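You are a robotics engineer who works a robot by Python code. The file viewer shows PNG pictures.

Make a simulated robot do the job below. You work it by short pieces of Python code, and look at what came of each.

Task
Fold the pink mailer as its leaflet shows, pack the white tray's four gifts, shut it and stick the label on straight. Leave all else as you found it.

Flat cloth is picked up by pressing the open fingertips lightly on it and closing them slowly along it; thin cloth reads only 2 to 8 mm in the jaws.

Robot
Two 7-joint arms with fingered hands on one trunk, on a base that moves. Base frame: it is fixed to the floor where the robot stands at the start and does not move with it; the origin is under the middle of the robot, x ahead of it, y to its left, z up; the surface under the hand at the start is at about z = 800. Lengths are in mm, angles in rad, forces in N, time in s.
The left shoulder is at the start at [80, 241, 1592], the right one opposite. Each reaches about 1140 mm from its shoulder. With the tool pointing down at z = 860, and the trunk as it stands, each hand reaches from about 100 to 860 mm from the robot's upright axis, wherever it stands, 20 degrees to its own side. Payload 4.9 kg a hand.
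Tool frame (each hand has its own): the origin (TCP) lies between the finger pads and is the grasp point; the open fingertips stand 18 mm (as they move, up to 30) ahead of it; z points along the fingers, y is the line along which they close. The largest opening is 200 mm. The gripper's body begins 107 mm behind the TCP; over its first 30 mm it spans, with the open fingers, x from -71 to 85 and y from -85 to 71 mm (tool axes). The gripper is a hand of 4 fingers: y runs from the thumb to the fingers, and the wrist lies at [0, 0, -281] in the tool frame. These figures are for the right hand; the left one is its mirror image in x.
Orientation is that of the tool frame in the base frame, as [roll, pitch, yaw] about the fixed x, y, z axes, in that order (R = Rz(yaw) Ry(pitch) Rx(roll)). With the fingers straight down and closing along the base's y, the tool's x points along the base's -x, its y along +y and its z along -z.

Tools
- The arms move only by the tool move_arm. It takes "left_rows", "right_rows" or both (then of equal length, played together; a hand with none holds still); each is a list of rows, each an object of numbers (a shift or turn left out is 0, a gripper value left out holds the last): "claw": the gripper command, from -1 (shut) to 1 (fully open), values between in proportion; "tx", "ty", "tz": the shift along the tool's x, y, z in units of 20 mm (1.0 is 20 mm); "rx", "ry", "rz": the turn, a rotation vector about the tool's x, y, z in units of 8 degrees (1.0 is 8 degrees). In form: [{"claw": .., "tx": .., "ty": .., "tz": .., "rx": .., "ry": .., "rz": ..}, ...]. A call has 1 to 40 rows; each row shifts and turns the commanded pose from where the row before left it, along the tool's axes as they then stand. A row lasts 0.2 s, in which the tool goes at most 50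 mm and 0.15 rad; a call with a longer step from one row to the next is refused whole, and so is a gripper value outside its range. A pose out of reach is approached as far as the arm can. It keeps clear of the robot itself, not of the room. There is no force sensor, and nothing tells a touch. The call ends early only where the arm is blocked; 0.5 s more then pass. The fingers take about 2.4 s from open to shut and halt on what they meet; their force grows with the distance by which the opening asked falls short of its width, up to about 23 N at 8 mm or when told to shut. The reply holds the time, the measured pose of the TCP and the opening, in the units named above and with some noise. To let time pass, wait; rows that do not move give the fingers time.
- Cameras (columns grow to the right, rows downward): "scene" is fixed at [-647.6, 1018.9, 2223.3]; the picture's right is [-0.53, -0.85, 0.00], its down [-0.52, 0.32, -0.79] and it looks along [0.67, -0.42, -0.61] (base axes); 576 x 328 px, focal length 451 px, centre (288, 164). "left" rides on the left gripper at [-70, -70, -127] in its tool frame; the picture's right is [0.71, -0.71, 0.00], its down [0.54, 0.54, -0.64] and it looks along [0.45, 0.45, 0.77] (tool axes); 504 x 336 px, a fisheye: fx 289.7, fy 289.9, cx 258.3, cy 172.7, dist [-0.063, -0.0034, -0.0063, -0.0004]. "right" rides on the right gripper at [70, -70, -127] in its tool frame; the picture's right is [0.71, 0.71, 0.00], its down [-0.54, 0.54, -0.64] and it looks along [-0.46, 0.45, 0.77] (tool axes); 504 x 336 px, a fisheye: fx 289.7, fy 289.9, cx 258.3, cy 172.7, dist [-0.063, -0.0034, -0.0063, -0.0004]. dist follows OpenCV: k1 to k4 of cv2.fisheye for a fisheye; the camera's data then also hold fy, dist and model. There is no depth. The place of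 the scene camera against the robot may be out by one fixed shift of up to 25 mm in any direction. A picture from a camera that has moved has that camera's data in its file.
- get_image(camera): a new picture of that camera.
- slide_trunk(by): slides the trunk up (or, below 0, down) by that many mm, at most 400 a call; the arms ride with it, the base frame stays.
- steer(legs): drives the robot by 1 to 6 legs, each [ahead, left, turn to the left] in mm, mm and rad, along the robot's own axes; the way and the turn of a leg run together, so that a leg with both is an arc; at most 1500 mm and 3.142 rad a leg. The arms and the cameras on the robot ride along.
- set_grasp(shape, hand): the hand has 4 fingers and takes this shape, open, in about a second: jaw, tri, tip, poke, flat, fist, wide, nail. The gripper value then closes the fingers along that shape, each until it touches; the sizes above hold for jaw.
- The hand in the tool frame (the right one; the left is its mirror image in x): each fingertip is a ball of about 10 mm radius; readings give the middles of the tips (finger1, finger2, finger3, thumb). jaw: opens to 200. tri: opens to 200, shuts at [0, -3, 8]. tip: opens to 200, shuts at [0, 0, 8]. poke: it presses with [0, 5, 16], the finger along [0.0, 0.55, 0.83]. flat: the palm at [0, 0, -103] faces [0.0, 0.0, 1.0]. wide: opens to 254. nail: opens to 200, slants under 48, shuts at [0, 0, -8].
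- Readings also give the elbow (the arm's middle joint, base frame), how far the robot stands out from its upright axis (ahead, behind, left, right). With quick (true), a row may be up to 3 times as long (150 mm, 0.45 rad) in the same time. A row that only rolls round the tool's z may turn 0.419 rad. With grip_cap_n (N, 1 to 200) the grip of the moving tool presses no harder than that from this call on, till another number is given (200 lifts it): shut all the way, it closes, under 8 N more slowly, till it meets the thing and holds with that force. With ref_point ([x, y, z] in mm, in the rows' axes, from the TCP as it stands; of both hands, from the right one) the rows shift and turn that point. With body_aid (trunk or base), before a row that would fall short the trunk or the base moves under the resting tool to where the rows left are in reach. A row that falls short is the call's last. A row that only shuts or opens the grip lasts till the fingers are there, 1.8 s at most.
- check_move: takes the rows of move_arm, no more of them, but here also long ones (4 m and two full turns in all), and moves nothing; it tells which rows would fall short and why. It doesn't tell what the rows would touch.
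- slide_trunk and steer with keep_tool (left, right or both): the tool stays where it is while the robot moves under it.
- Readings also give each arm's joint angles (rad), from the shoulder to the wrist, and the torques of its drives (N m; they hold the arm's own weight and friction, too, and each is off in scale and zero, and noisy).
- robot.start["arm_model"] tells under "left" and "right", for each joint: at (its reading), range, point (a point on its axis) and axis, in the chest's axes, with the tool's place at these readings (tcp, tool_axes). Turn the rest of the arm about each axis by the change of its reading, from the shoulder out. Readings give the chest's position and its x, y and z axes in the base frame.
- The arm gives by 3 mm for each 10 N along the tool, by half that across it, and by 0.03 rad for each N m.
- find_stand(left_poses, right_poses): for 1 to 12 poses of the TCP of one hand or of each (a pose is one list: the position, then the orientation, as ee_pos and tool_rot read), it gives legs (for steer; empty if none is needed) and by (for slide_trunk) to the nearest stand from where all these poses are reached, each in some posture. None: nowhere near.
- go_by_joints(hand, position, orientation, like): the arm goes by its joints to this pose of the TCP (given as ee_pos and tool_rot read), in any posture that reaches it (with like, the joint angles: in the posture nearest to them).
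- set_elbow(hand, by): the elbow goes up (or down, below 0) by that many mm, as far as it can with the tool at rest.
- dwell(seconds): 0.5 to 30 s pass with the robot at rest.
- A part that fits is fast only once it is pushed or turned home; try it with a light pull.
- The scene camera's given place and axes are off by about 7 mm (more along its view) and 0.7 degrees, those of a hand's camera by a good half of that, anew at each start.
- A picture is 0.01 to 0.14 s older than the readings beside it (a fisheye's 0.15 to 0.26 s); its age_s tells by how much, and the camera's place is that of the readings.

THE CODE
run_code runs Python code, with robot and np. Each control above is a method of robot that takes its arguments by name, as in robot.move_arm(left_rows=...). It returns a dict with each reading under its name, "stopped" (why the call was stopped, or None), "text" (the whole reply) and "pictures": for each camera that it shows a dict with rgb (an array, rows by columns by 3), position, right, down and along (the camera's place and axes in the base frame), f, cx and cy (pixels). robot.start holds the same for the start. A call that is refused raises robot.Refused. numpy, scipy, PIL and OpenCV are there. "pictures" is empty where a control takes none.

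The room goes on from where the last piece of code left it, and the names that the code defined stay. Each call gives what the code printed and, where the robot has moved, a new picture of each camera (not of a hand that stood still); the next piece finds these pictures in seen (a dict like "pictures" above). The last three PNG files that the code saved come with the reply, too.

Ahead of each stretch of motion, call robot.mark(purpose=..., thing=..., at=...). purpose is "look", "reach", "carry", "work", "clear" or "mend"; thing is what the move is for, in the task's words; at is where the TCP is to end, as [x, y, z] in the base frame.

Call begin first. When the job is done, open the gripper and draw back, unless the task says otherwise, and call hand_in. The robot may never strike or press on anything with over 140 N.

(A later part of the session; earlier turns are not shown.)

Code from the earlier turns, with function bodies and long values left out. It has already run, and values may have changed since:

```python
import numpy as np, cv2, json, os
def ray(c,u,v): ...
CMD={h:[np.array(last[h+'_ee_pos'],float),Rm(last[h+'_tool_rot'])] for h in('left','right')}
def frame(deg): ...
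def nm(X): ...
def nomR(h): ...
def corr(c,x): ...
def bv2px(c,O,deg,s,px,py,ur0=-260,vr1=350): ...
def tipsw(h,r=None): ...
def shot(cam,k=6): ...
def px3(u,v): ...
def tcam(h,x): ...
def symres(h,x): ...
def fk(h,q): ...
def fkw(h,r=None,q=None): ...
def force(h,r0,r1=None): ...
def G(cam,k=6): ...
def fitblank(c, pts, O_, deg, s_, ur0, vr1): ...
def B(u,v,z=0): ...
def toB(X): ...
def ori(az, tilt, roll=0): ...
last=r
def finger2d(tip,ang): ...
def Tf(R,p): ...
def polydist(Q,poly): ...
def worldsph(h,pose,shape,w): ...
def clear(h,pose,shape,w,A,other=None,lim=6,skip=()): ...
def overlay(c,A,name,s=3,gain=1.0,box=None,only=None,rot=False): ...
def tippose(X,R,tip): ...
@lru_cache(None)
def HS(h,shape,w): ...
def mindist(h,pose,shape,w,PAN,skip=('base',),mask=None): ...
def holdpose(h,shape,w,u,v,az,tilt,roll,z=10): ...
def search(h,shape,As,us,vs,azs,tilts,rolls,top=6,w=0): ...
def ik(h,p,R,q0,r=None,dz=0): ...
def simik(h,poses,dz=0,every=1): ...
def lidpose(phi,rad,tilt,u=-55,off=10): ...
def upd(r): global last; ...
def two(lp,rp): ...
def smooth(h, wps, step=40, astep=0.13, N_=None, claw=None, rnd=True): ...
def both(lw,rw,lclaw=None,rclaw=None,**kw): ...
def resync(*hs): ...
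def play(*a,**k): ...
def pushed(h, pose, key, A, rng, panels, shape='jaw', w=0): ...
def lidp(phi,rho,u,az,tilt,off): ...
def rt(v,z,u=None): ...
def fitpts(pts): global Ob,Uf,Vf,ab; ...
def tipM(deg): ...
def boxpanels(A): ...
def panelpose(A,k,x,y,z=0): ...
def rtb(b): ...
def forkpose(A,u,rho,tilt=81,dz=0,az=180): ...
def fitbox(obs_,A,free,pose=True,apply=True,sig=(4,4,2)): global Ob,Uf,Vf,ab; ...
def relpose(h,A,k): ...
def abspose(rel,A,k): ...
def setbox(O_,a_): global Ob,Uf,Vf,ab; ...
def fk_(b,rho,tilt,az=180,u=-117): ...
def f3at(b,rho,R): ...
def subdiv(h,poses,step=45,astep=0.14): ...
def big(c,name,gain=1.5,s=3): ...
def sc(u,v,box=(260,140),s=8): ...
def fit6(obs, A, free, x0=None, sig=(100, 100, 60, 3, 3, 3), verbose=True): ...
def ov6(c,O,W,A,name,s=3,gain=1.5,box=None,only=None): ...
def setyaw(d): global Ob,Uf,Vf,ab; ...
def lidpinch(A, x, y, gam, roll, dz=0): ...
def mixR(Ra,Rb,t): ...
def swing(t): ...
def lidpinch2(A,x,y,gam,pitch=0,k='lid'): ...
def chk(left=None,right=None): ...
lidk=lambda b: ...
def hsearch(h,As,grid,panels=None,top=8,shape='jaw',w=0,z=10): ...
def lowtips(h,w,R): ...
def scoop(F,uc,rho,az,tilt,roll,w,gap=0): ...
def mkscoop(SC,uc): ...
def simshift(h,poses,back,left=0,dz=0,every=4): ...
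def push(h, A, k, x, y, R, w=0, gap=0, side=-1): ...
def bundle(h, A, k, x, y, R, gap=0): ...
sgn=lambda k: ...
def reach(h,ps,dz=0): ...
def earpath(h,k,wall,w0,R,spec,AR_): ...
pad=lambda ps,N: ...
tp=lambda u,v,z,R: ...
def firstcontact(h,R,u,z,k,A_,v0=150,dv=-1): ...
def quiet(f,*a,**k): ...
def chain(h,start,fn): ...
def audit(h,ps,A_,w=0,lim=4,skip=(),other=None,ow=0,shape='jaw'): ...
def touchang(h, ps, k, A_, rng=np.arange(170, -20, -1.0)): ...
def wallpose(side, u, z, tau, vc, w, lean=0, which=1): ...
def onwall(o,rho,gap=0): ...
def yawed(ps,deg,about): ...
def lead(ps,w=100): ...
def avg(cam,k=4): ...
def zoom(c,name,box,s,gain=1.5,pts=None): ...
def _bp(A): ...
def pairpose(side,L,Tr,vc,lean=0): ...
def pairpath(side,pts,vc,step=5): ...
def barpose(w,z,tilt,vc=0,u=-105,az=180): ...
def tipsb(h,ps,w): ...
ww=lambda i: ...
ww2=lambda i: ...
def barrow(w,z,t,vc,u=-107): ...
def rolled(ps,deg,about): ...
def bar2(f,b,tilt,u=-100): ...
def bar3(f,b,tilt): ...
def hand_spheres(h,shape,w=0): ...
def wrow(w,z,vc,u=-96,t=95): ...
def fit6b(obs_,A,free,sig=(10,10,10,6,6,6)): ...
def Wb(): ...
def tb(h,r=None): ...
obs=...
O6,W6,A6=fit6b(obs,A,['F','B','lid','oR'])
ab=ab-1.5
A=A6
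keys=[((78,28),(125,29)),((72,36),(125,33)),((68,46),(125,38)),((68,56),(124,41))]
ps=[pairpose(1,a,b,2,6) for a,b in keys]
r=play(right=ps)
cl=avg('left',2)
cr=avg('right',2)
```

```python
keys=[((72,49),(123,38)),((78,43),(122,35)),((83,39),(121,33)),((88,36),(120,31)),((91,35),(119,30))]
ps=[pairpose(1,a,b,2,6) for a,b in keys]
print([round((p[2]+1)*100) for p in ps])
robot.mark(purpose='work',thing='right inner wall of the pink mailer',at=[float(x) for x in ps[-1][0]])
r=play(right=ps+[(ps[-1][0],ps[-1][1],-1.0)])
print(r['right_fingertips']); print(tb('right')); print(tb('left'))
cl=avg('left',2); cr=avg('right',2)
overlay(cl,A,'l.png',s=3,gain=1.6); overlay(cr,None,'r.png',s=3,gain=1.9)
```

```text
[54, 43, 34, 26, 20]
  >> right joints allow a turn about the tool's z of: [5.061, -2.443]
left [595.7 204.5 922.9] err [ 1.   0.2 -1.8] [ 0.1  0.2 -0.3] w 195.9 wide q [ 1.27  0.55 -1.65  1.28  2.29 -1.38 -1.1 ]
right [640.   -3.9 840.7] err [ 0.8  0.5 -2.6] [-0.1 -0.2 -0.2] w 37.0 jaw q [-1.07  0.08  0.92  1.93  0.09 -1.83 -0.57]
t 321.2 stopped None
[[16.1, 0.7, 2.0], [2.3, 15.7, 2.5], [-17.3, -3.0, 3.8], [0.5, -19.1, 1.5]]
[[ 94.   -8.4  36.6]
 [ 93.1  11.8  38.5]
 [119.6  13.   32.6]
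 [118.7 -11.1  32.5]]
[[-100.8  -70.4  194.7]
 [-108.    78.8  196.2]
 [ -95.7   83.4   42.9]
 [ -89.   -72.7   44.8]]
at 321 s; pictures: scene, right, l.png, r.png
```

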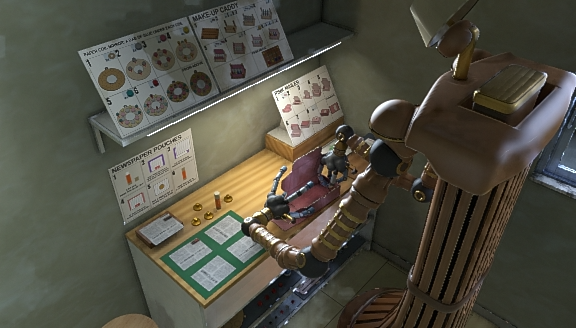

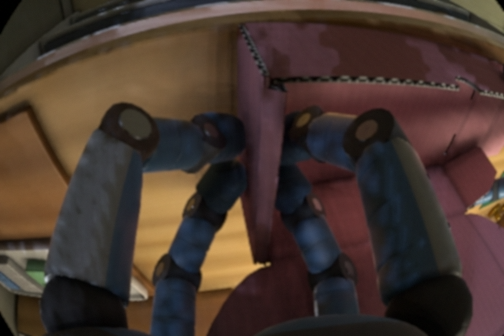

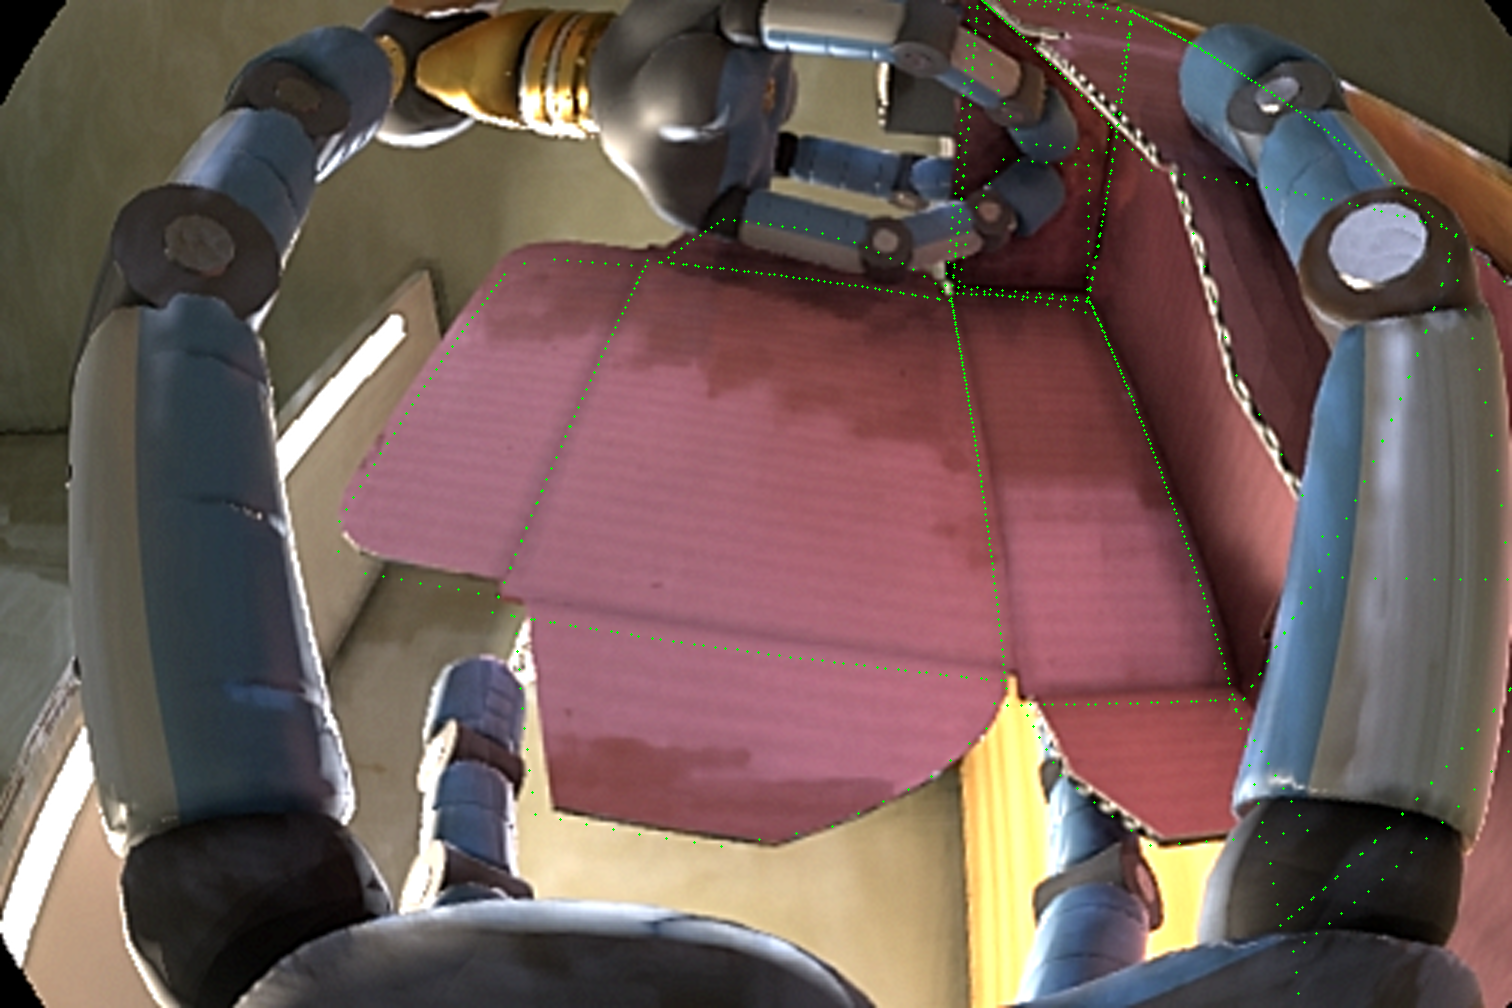

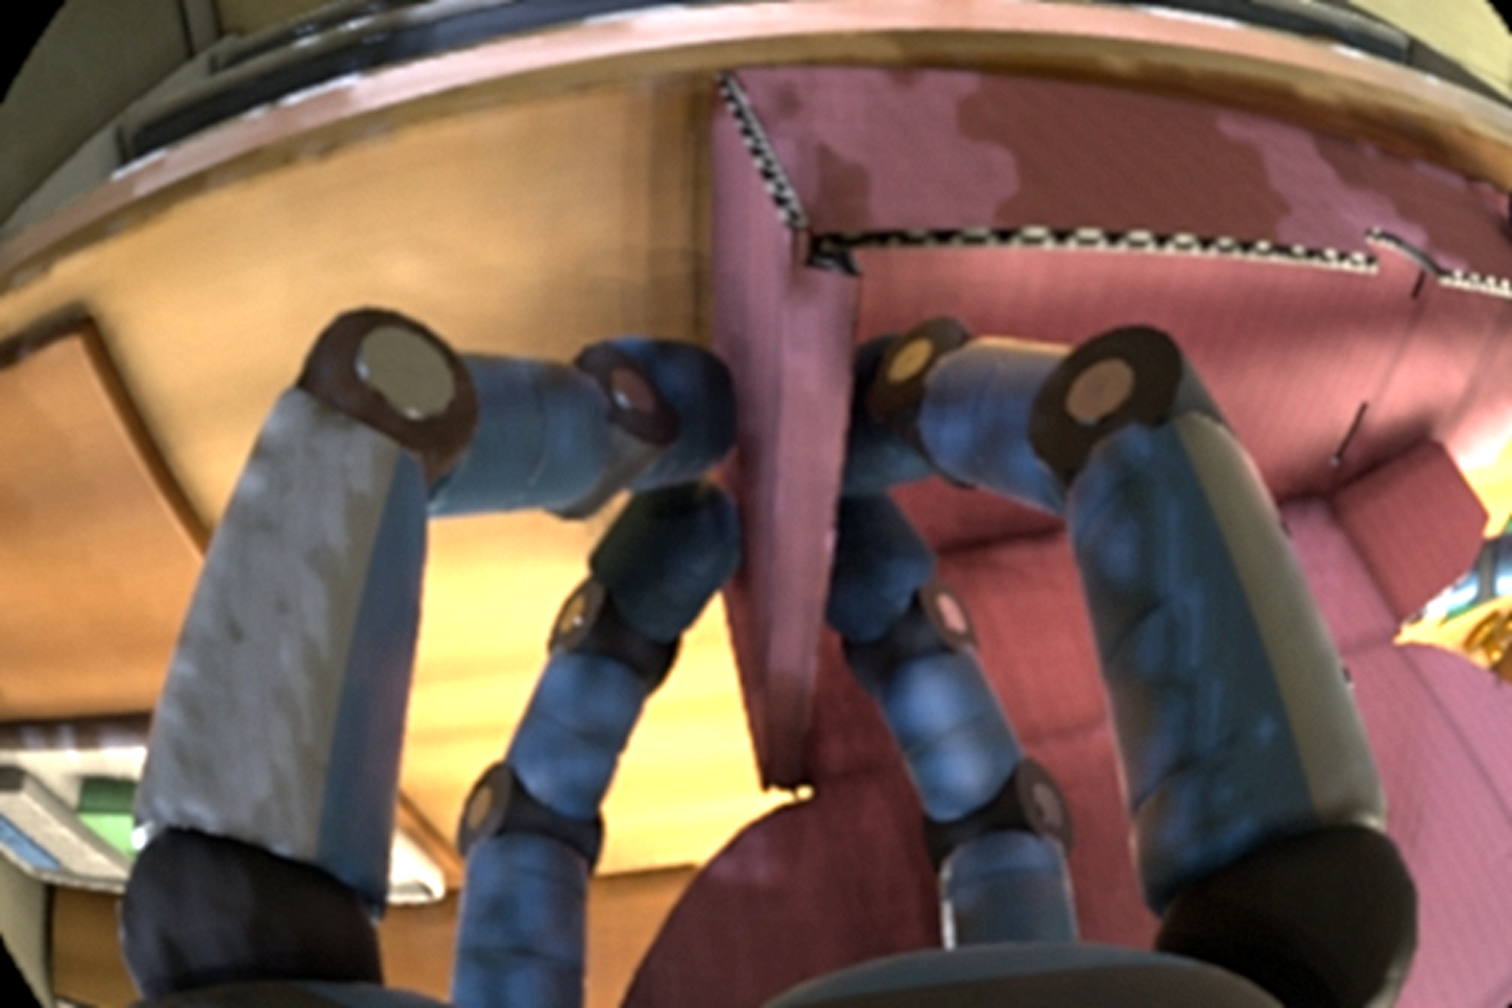

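```python
cur=CMD['right']; tgt=cur[0]+[0,0,-10.]
robot.mark(purpose='work',thing='right inner wall tabs of the pink mailer',at=[float(x) for x in tgt])
r0=last
r=play(right=[(cur[0]+np.array([0,0,-d]),cur[1]) for d in (2.5,5,7.5,10)])
print(r['right_fingertips']); print(tb('right'))
try: print(force('right',r0))
except Exception as e: print(e)
cl=avg('left',2); cr=avg('right',2)
zoom(cl,'l.png',(290,0,410,140),8,1.8); overlay(cr,None,'r.png',s=3,gain=1.9)
```

```text
>> right joints allow a turn about the tool's z of: [5.061, -2.443]
left [595.3 204.2 922.9] err [ 0.6 -0.1 -1.8] [ 0.  -0.1 -0.1] w 194.9 wide q [ 1.27  0.55 -1.65  1.28  2.29 -1.38 -1.1 ]
right [639.7  -5.1 836. ] err [ 0.5 -0.7  2.7] [-0.3 -0.6 -0.3] w 35.8 jaw q [-1.07  0.07  0.92  1.92  0.09 -1.82 -0.57]
t 322.5 stopped None
[[14.8, 1.6, 0.5], [2.5, 12.4, 2.0], [-15.1, -4.6, 1.6], [0.2, -17.4, 1.3]]
[[ 95.6  -7.6  33.4]
 [ 96.5   8.8  33.6]
 [120.6   9.6  29.9]
 [118.9 -10.2  28.3]]
[-2.8 -1.4 13.4]
at 323 s; pictures: scene, right, l.png, r.png
```

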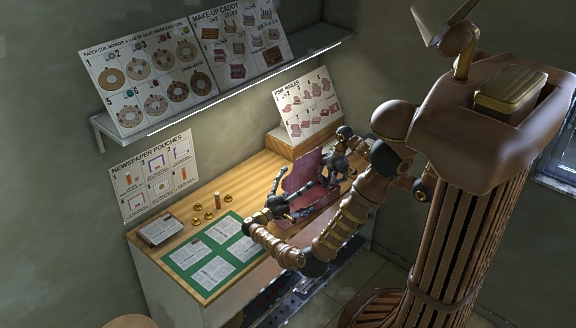

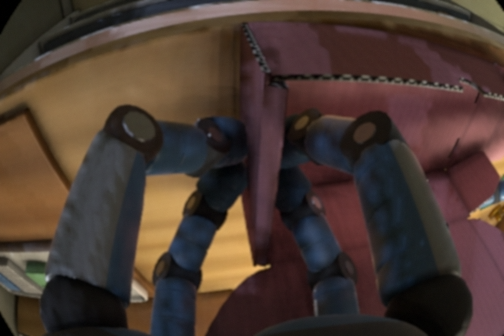

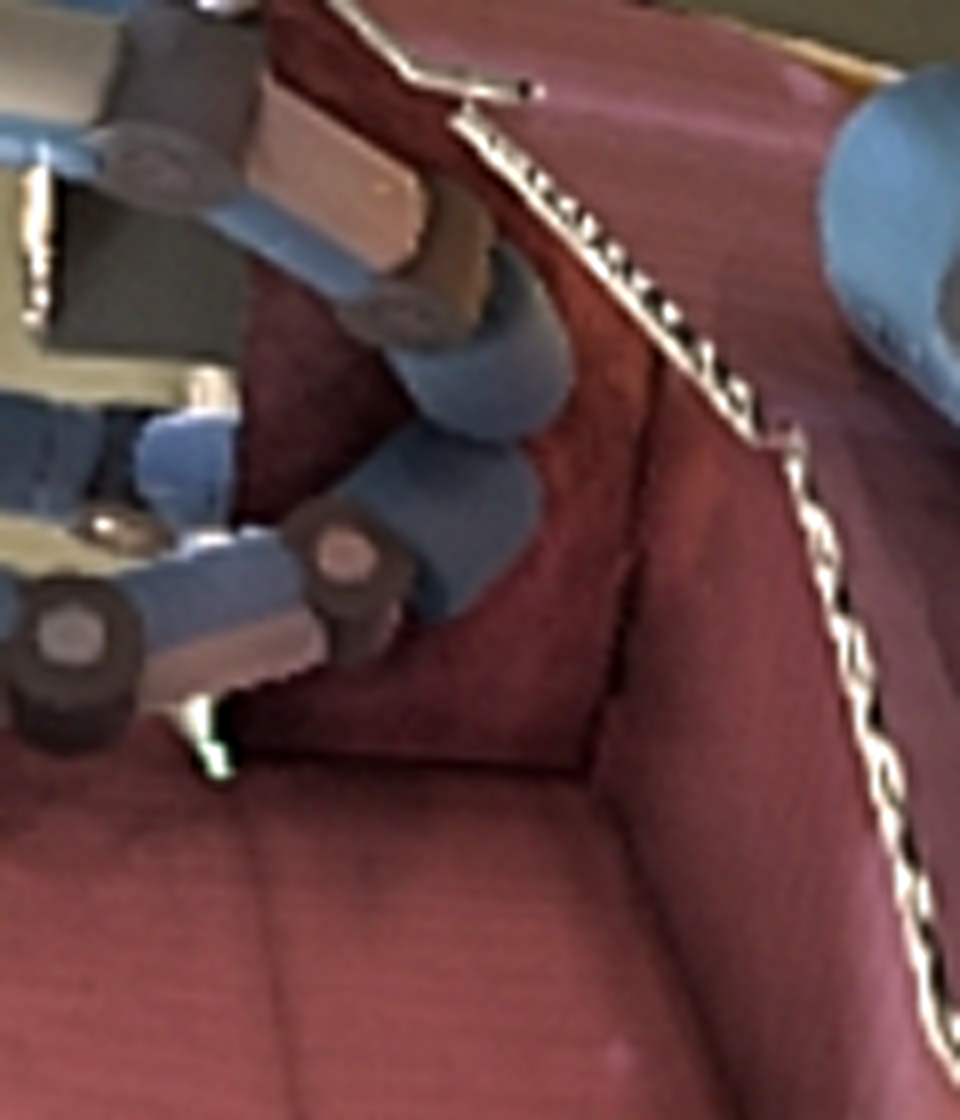

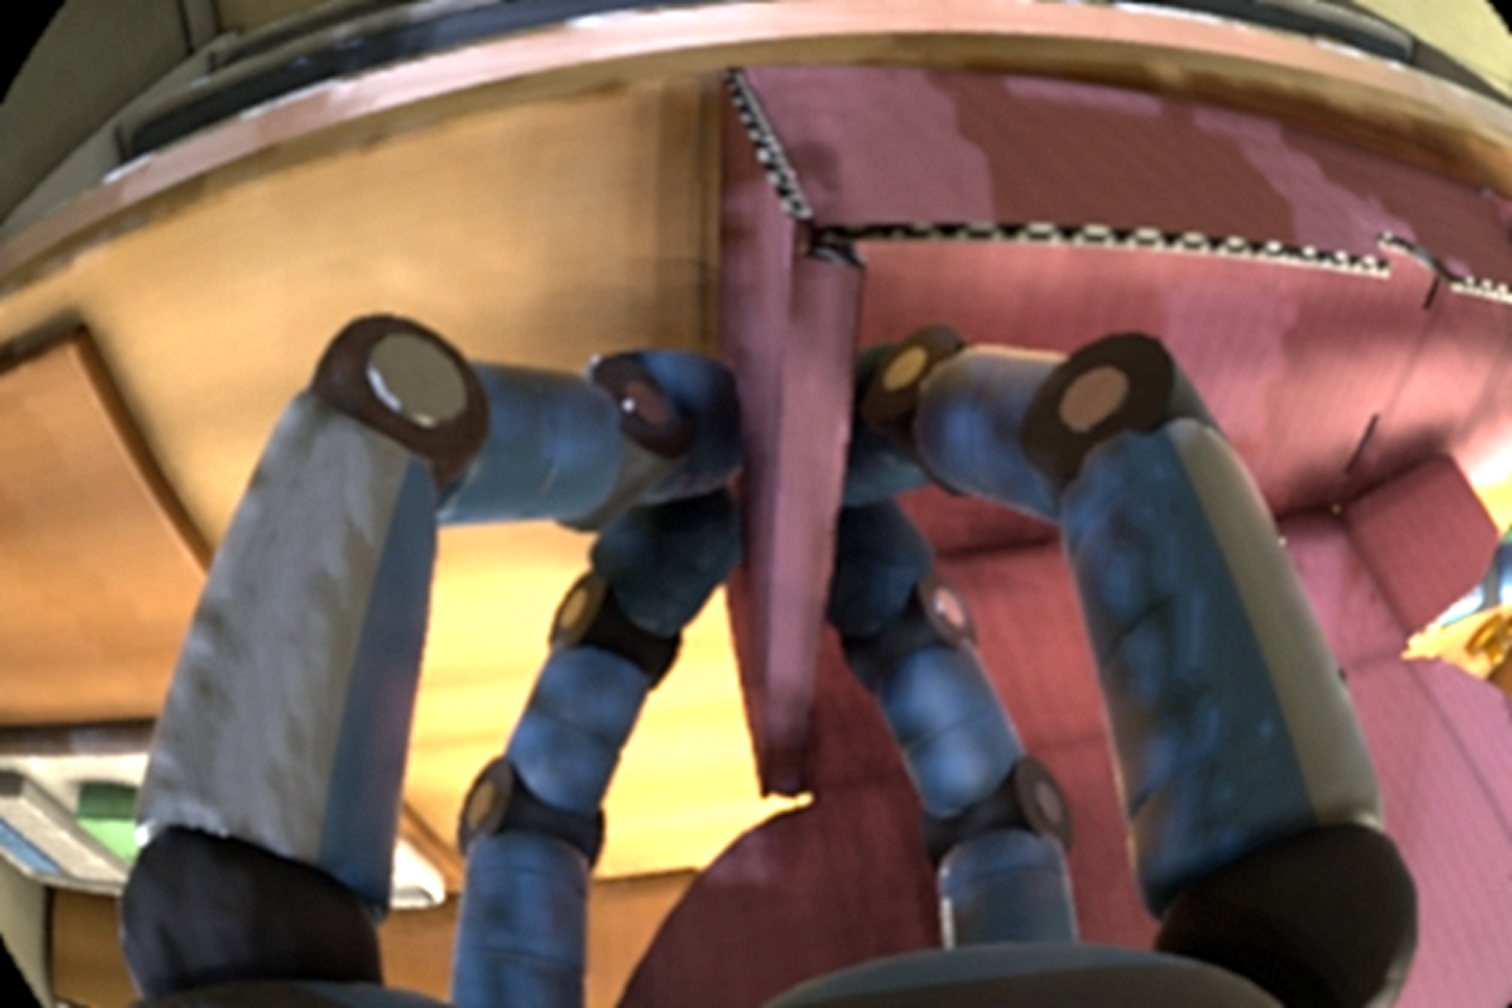

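```python
cl=avg('left',6); cr=avg('right',6)
zoom(cr,'z.png',(250,55,310,110),16,2.2)
zoom(cl,'l.png',(340,40,390,110),16,2.4)
```

```text
at 323 s; pictures: z.png, l.png
```

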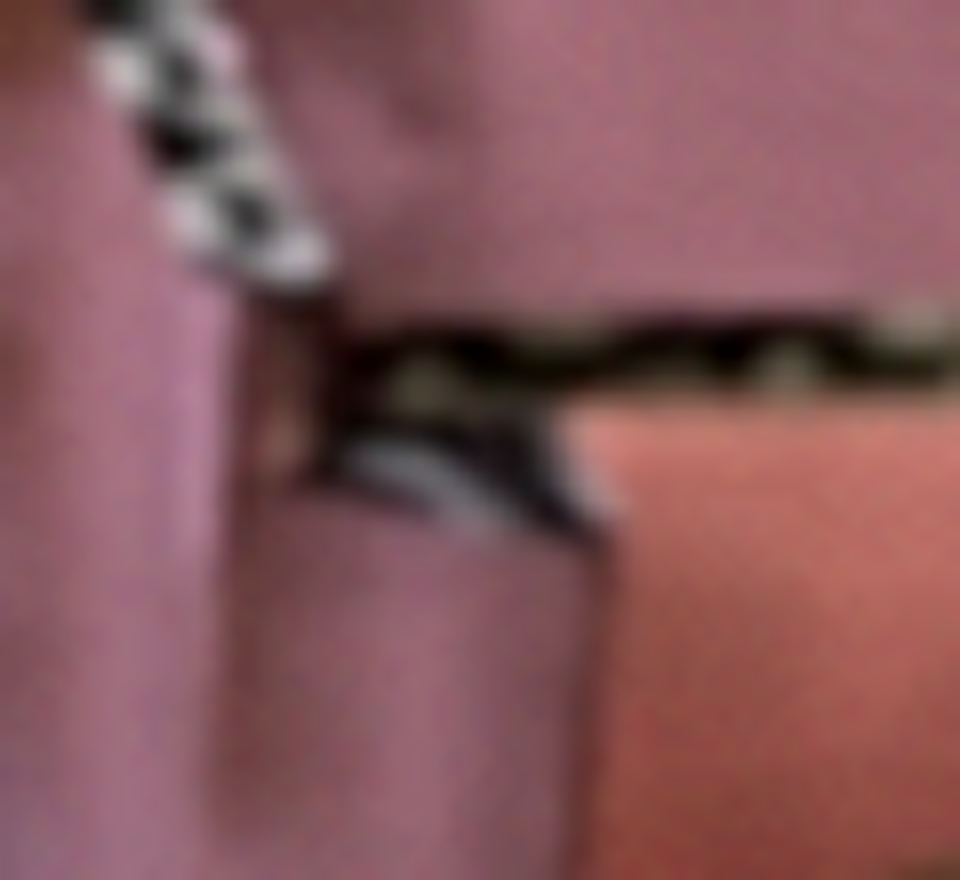

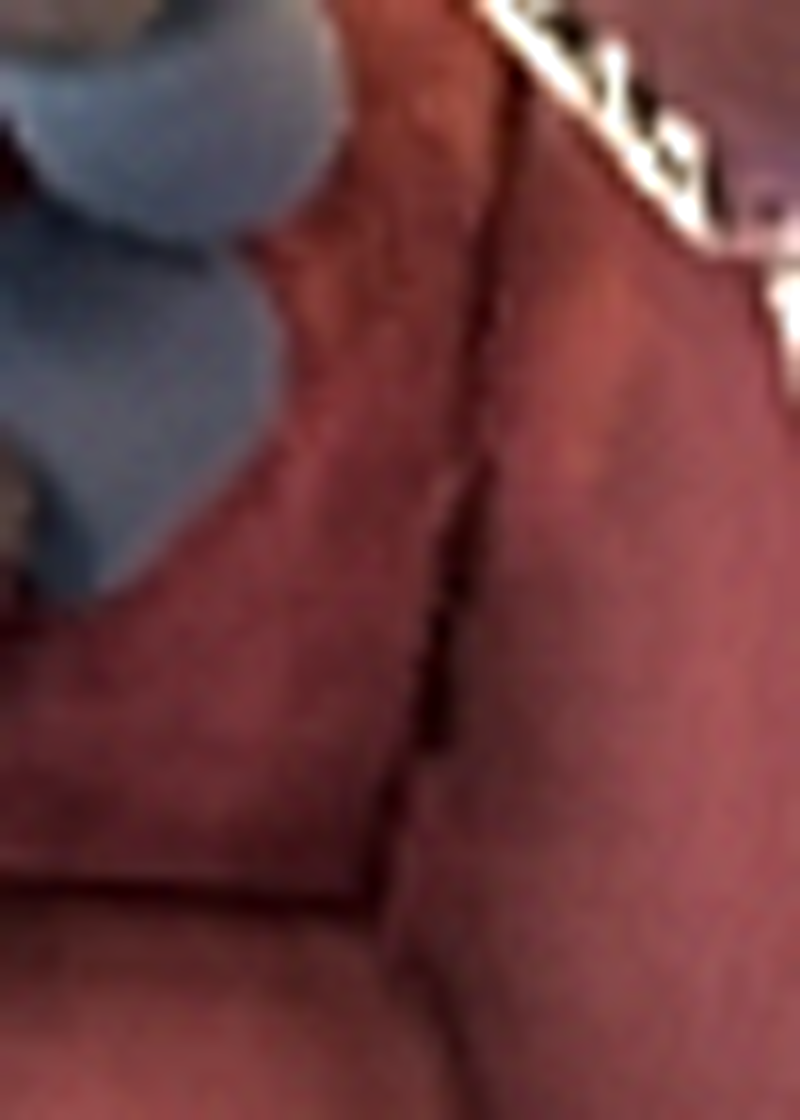

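```python
cur=CMD['right']
r=play(right=[(cur[0]+np.array([0,0,-d]),cur[1]) for d in (2.5,5,7.5)])
print(r['right_fingertips']); print(tb('right')); print(force('right',r0))
cl=avg('left',4); cr=avg('right',4)
zoom(cr,'z.png',(250,55,310,110),16,2.2)
zoom(cl,'l.png',(340,40,390,110),16,2.4)
```

```text
>> right joints allow a turn about the tool's z of: [5.061, -2.443]
left [594.3 202.8 923.2] err [-0.4 -1.5 -1.5] [ 0.1 -0.2 -0.2] w 196.8 wide q [ 1.26  0.55 -1.65  1.28  2.29 -1.38 -1.1 ]
right [641.   -4.9 833.2] err [ 1.8 -0.5  7.4] [-0.3 -0.5 -0.1] w 37.4 jaw q [-1.07  0.07  0.92  1.92  0.09 -1.81 -0.58]
t 323.6 stopped None
[[14.4, 2.8, 0.0], [3.3, 12.7, 1.3], [-13.3, -5.4, 0.3], [-0.2, -16.3, 0.0]]
[[ 95.2  -5.3  31.3]
 [ 95.9   9.7  31.6]
 [120.2   8.9  28.3]
 [118.7  -8.   27. ]]
[-4.5 -2.8 25.2]
at 324 s; pictures: scene, right, z.png, l.png
```

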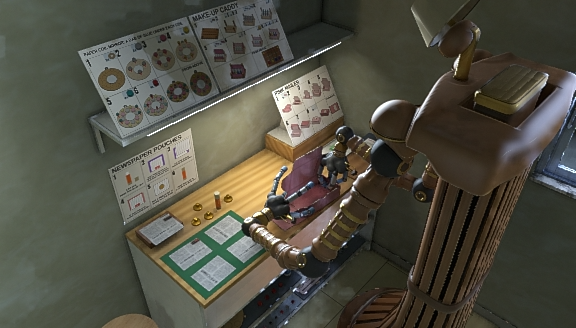

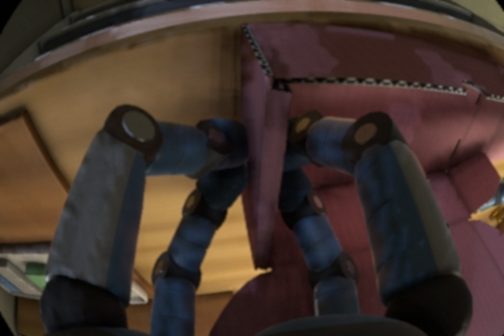

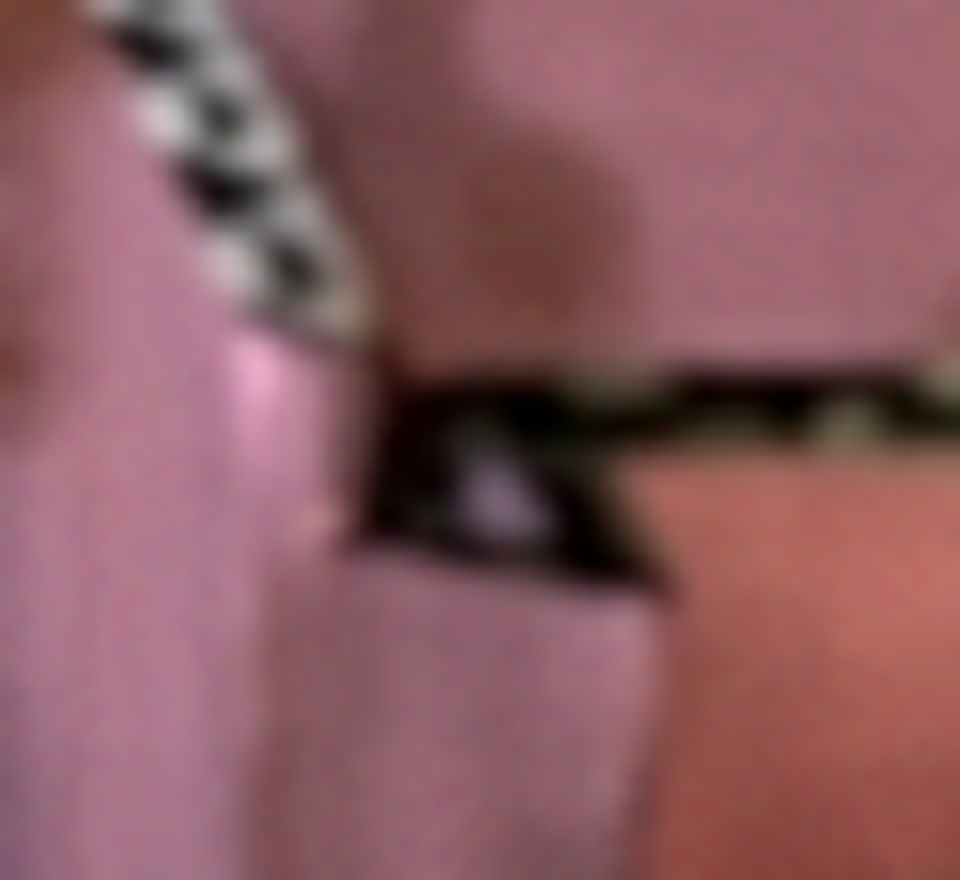

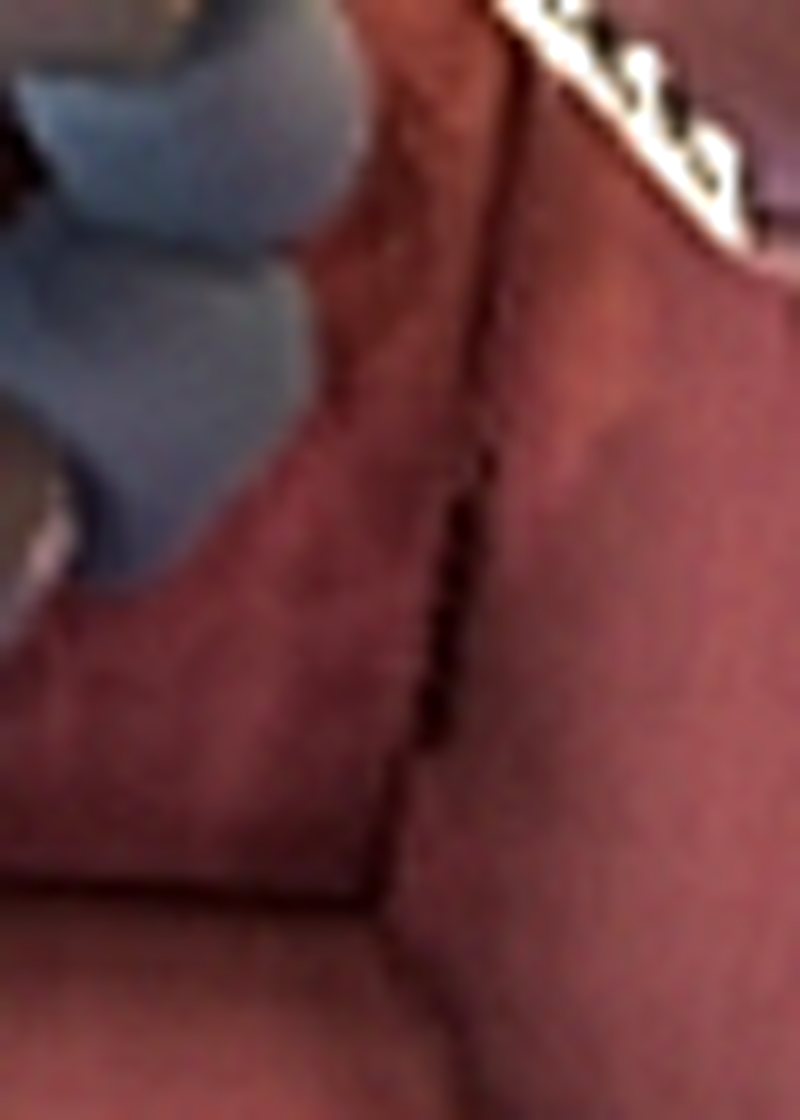

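```python
def pz(box,s,x,y): return np.array([box[0]+(x+.5)/s-.5,box[1]+(y+.5)/s-.5])
def onv(c,uv,v):
    o=toB(c['position']); d=toB(c['position']+ray(c,*uv))-o; return o+d*(v-o[1])/d[1]
bx=(250,55)
for v in (-64,-62):
    a=onv(cr,pz(bx,16,345,555),v); b=onv(cr,pz(bx,16,665,600),v); print(a.round(1),b.round(1),np.degrees(np.arctan2(b[2]-a[2],a[0]-b[0])).round(1))
print(onv(cr,pz(bx,16,900,460),-65).round(1),onv(cr,pz(bx,16,620,460),-65).round(1), onv(cr,pz(bx,16,240,320),-68).round(1))
print(toB(cr['position']))
```

```text
[106.1 -64.   62.2] [100.  -64.   64.7] 22.4
[105.2 -62.   58.8] [ 98.9 -62.   61.4] 22.4
[ 93.8 -65.   60.9] [ 99.9 -65.   60.5] [107.8 -68.   59. ]
[ 125.79569315 -111.04289222  142.38524969]
at 324 s; pictures: none, as the robot has not moved
```

```python
cur=CMD['right']
r=play(right=[(cur[0]+np.array([0,0,-d]),cur[1]) for d in (3,6,9)])
print(r['right_fingertips']); print(tb('right')); print(force('right',r0))
cl=avg('left',4); cr=avg('right',4)
zoom(cr,'z.png',(250,55,310,110),16,2.2)
zoom(cl,'l.png',(340,40,390,110),16,2.4)
```

```text
>> right joints allow a turn about the tool's z of: [5.061, -2.443]
left [594.2 202.6 923.4] err [-0.5 -1.7 -1.3] [ 0.  -0.3 -0.1] w 195.9 wide q [ 1.26  0.55 -1.65  1.27  2.29 -1.38 -1.11]
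right [640.3  -5.2 828.2] err [ 1.1 -0.8 11.4] [-0.1 -0.5 -0. ] w 37.9 jaw q [-1.07  0.07  0.92  1.9   0.1  -1.8  -0.58]
t 324.6 stopped None
[[14.0, 3.4, -0.1], [4.1, 13.2, 0.5], [-12.1, -5.6, 0.3], [0.5, -15.2, -1.0]]
[[ 95.3  -5.3  26.6]
 [ 95.2   8.6  27.5]
 [119.7   7.2  23.3]
 [117.8  -8.6  23.2]]
[-4.2 -4.  36.5]
at 325 s; pictures: scene, right, z.png, l.png
```

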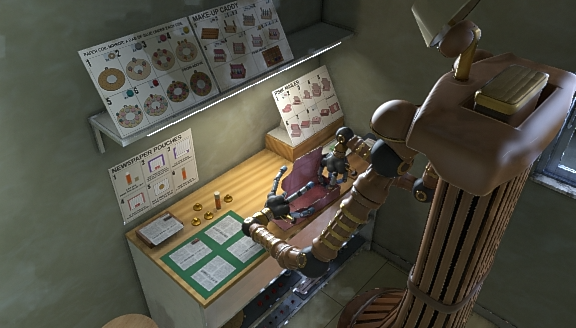

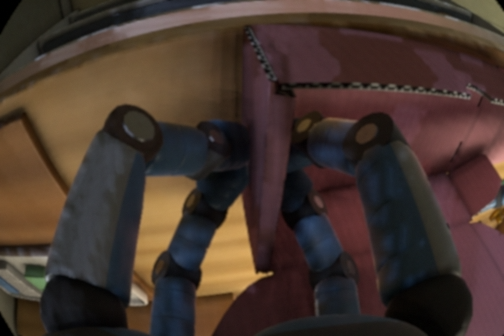

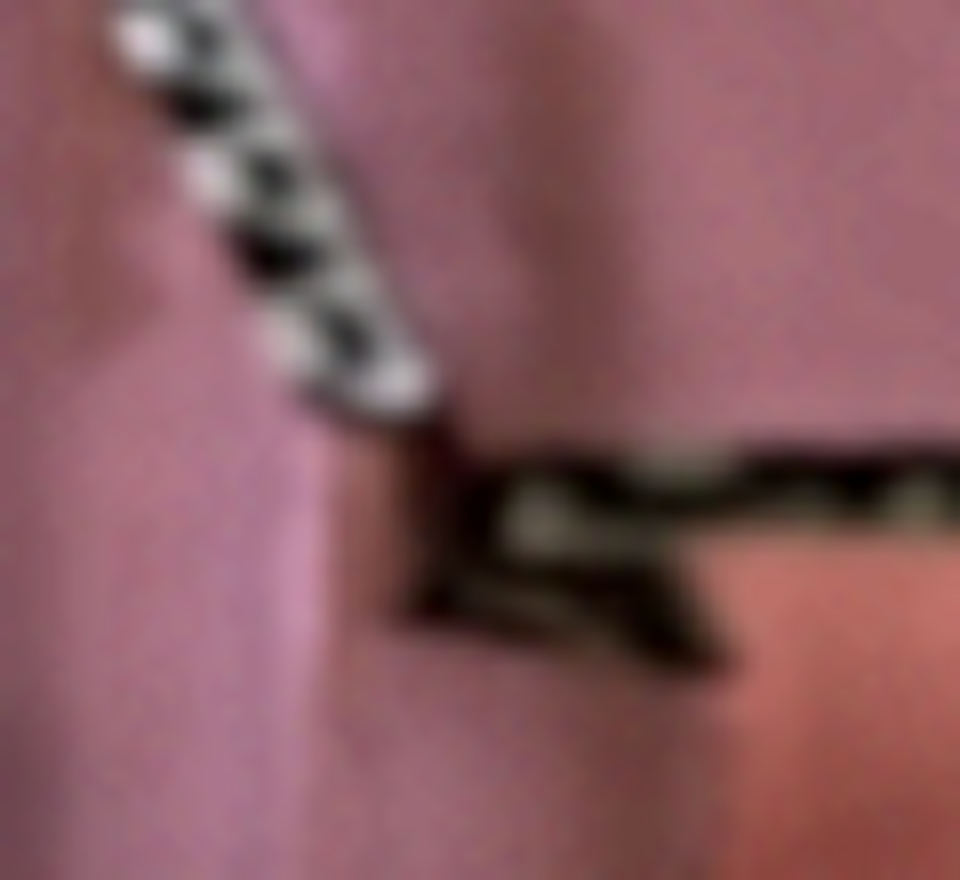

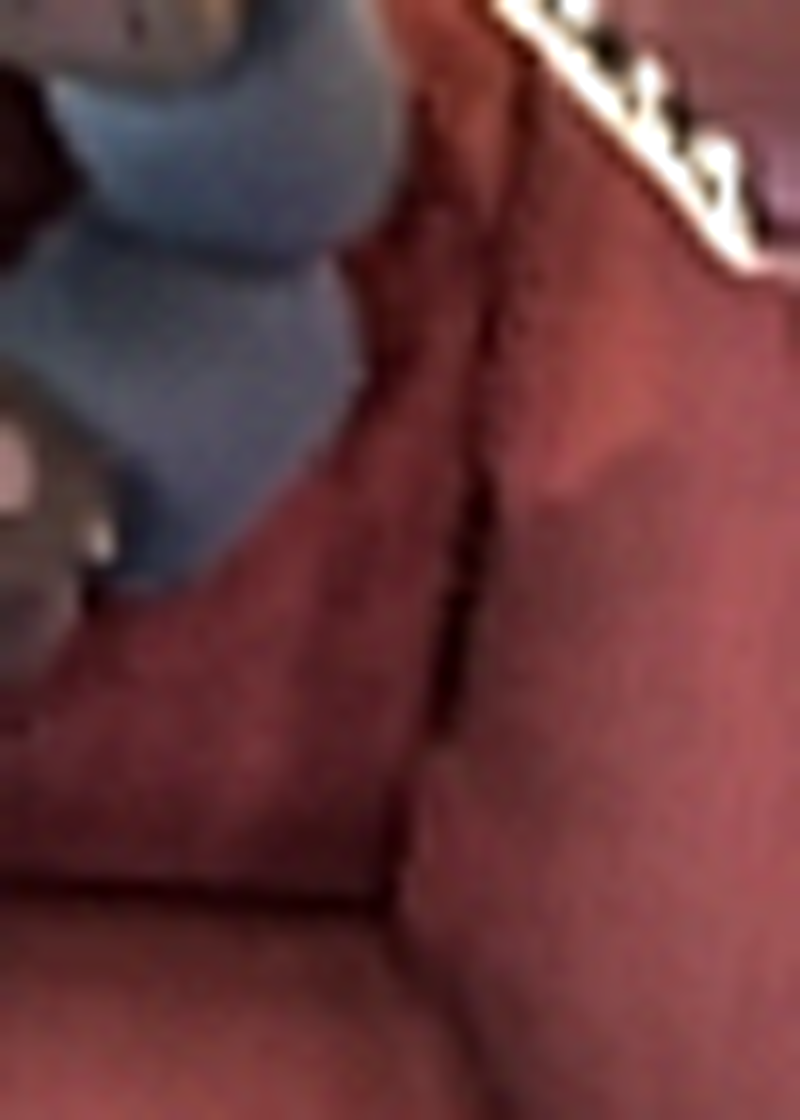

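```python
clp=cl
cur=CMD['right']
r=play(right=[(cur[0]+np.array([0,0,-d]),cur[1]) for d in (1.5,3,4.5,6,7)])
print(r['right_fingertips']); print(tb('right')); print(force('right',r0))
cl=avg('left',4); cr=avg('right',4)
zoom(cr,'z.png',(250,55,310,110),16,2.2)
zoom(cl,'l.png',(340,40,390,110),16,2.4)
```

```text
>> right joints allow a turn about the tool's z of: [5.061, -2.443]
left [594.2 202.5 923.6] err [-0.5 -1.8 -1.1] [ 0.  -0.3 -0. ] w 195.9 wide q [ 1.26  0.55 -1.65  1.28  2.29 -1.38 -1.1 ]
right [640.3  -6.2 823. ] err [ 1.1 -1.8 13.2] [-0.1 -0.5 -0. ] w 38.3 jaw q [-1.06  0.06  0.91  1.89  0.1  -1.79 -0.58]
t 325.8 stopped None
[[14.4, 4.1, 0.7], [4.1, 13.2, 0.5], [-12.1, -5.6, 0.3], [0.5, -15.2, -1.0]]
[[ 95.3  -5.3  20.7]
 [ 96.2   8.4  22.3]
 [120.6   7.   18.1]
 [118.8  -8.8  18. ]]
[-4.1 -6.4 38.6]
at 326 s; pictures: scene, right, z.png, l.png
```

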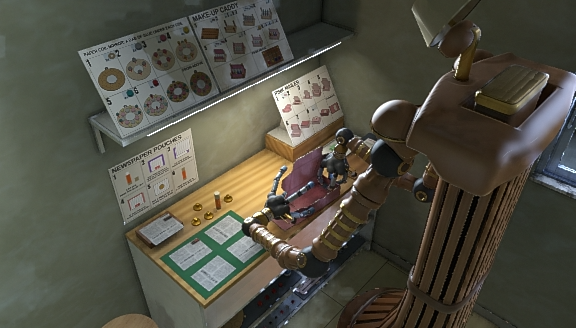

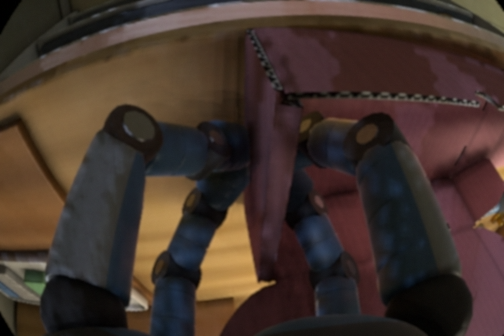

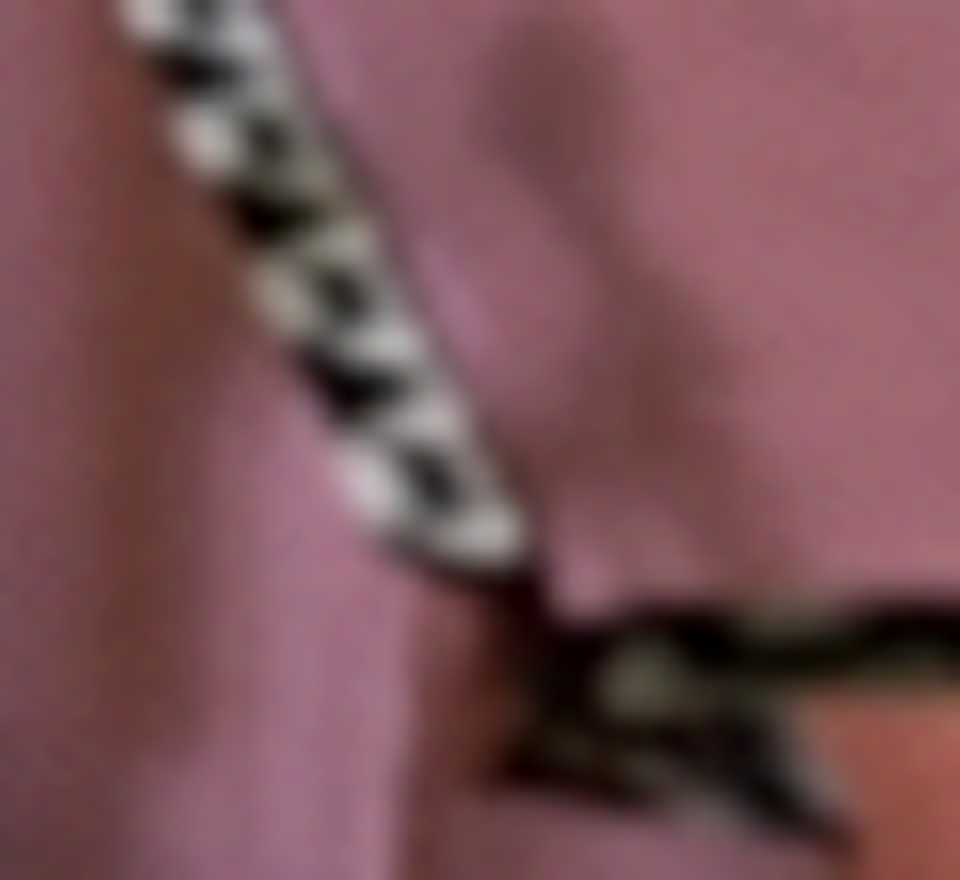

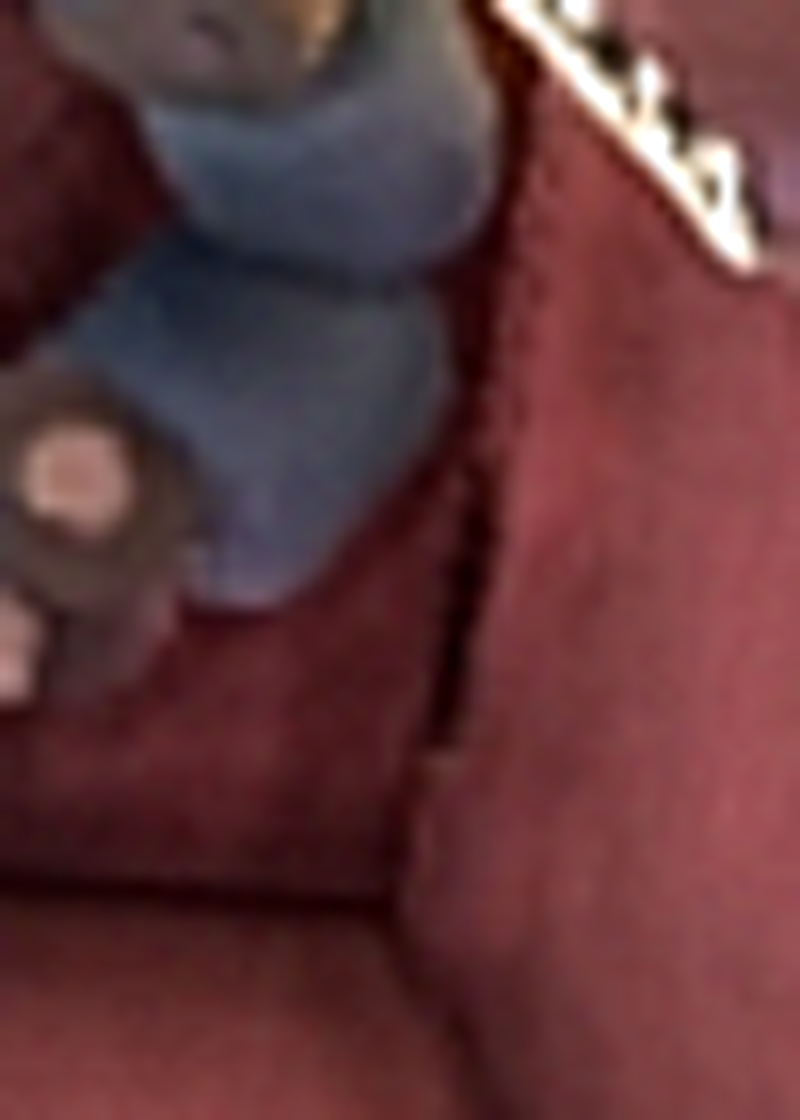

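```python
cur=CMD['right']
r=play(right=[(cur[0]+np.array([0,0,d]),cur[1]) for d in (4,8)])
print(r['right_fingertips']); print(tb('right')); print(force('right',r0))
for w in (0,30,80,140,200):
    P,names=HS('right','jaw',w)
    print(w,[(nm_,P[i,[0,2,3]].round(0).tolist()) for i,nm_ in enumerate(names) if nm_.startswith('f1')])
```

```text
>> right joints allow a turn about the tool's z of: [5.061, -2.443]
left [594.7 202.9 923.4] err [ 0.  -1.4 -1.3] [ 0.  -0.2 -0.1] w 196.0 wide q [ 1.27  0.55 -1.65  1.28  2.29 -1.38 -1.1 ]
right [640.3  -6.  823.5] err [ 1.1 -1.6  5.7] [-0.1 -0.2 -0.1] w 37.9 jaw q [-1.06  0.06  0.91  1.9   0.1  -1.79 -0.57]
t 326.5 stopped None
[[14.3, 2.9, -0.1], [4.1, 13.2, 0.5], [-12.1, -5.6, 0.3], [0.1, -14.7, -0.1]]
[[ 96.2  -6.   21.8]
 [ 96.    8.4  22.8]
 [120.4   7.   18.5]
 [118.3  -8.1  17.7]]
[-0.5 -2.4 18.4]
0 [('f1p', [53.0, -112.0, 13.0]), ('f1p', [51.0, -101.0, 13.0]), ('f1p', [49.0, -91.0, 13.0]), ('f1p', [47.0, -80.0, 13.0]), ('f1p', [45.0, -70.0, 13.0]), ('f1p', [43.0, -60.0, 13.0]), ('f1p', [41.0, -49.0, 13.0]), ('f1m', [37.0, -40.0, 13.0]), ('f1m', [33.0, -31.0, 12.0]), ('f1m', [28.0, -21.0, 12.0]), ('f1m', [24.0, -12.0, 12.0]), ('f1d', [21.0, -6.0, 12.0]), ('f1d', [17.0, -0.0, 11.0]), ('f1d', [14.0, 5.0, 10.0]), ('f1tip', [10.0, 11.0, 10.0])]
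30 [('f1p', [56.0, -111.0, 13.0]), ('f1p', [57.0, -101.0, 13.0]), ('f1p', [58.0, -90.0, 13.0]), ('f1p', [60.0, -80.0, 13.0]), ('f1p', [61.0, -69.0, 13.0]), ('f1p', [62.0, -59.0, 13.0]), ('f1p', [63.0, -48.0, 13.0]), ('f1m', [57.0, -40.0, 13.0]), ('f1m', [51.0, -32.0, 12.0]), ('f1m', [46.0, -23.0, 12.0]), ('f1m', [40.0, -15.0, 12.0]), ('f1d', [36.0, -9.0, 12.0]), ('f1d', [32.0, -3.0, 11.0]), ('f1d', [29.0, 2.0, 10.0]), ('f1tip', [25.0, 8.0, 10.0])]
80 [('f1p', [59.0, -112.0, 13.0]), ('f1p', [62.0, -102.0, 13.0]), ('f1p', [66.0, -92.0, 13.0]), ('f1p', [69.0, -82.0, 13.0]), ('f1p', [73.0, -72.0, 13.0]), ('f1p', [77.0, -62.0, 13.0]), ('f1p', [80.0, -52.0, 13.0]), ('f1m', [76.0, -43.0, 13.0]), ('f1m', [73.0, -33.0, 12.0]), ('f1m', [69.0, -24.0, 12.0]), ('f1m', [65.0, -14.0, 12.0]), ('f1d', [62.0, -9.0, 12.0]), ('f1d', [58.0, -3.0, 11.0]), ('f1d', [54.0, 2.0, 10.0]), ('f1tip', [50.0, 8.0, 10.0])]
140 [('f1p', [60.0, -113.0, 13.0]), ('f1p', [66.0, -104.0, 13.0]), ('f1p', [71.0, -95.0, 13.0]), ('f1p', [77.0, -86.0, 13.0]), ('f1p', [82.0, -77.0, 13.0]), ('f1p', [88.0, -68.0, 13.0]), ('f1p', [93.0, -58.0, 13.0]), ('f1m', [92.0, -48.0, 13.0]), ('f1m', [91.0, -38.0, 12.0]), ('f1m', [89.0, -28.0, 12.0]), ('f1m', [88.0, -18.0, 12.0]), ('f1d', [86.0, -11.0, 12.0]), ('f1d', [84.0, -5.0, 11.0]), ('f1d', [82.0, 2.0, 10.0]), ('f1tip', [80.0, 8.0, 10.0])]
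200 [('f1p', [60.0, -113.0, 13.0]), ('f1p', [65.0, -103.0, 13.0]), ('f1p', [70.0, -94.0, 13.0]), ('f1p', [75.0, -85.0, 13.0]), ('f1p', [80.0, -75.0, 13.0]), ('f1p', [85.0, -66.0, 13.0]), ('f1p', [90.0, -57.0, 13.0]), ('f1m', [95.0, -47.0, 13.0]), ('f1m', [100.0, -38.0, 12.0]), ('f1m', [105.0, -28.0, 12.0]), ('f1m', [110.0, -19.0, 12.0]), ('f1d', [110.0, -12.0, 12.0]), ('f1d', [110.0, -6.0, 11.0]), ('f1d', [110.0, 1.0, 10.0]), ('f1tip', [110.0, 8.0, 10.0])]
at 327 s; pictures: scene
```

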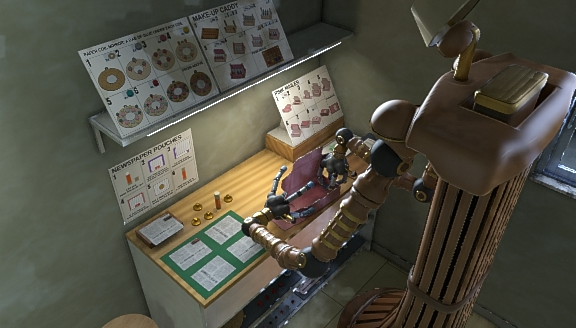

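```python
cur=CMD['right']
robot.mark(purpose='work',thing='right inner wall tabs of the pink mailer',at=[float(x) for x in cur[0]])
r=play(right=[(cur[0]+np.array([0,0,d]),cur[1],-1.0) for d in (0.5,1,1.5,2)],grip_cap_n=4)
print(r['right_fingertips']); print(tb('right')); print(force('right',r0))
cl=avg('left',4); cr=avg('right',4)
zoom(cr,'z.png',(250,65,310,120),16,2.2)
zoom(cl,'l.png',(340,40,390,110),16,2.4)
```

```text
>> right joints allow a turn about the tool's z of: [5.061, -2.443]
left [595.1 203.  923.2] err [ 0.4 -1.3 -1.5] [ 0.  -0.1  0.1] w 196.3 wide q [ 1.27  0.55 -1.66  1.29  2.29 -1.38 -1.1 ]
right [639.8  -3.  819.6] err [ 0.6  1.4 -0.2] [ 0.1 -0.  -0.2] w 35.0 jaw q [-1.06  0.06  0.91  1.89  0.11 -1.78 -0.57]
t 327.8 stopped None
[[21.9, -0.3, 4.4], [1.6, 19.4, 4.8], [-17.0, -2.7, 4.5], [-0.2, -22.4, 4.6]]
[[ 89.3 -13.1  13.3]
 [ 89.7  15.1  15.8]
 [118.1  13.1  10.8]
 [120.  -12.5   7.6]]
[-2.4  0.8  5.4]
at 328 s; pictures: scene, right, z.png, l.png
```

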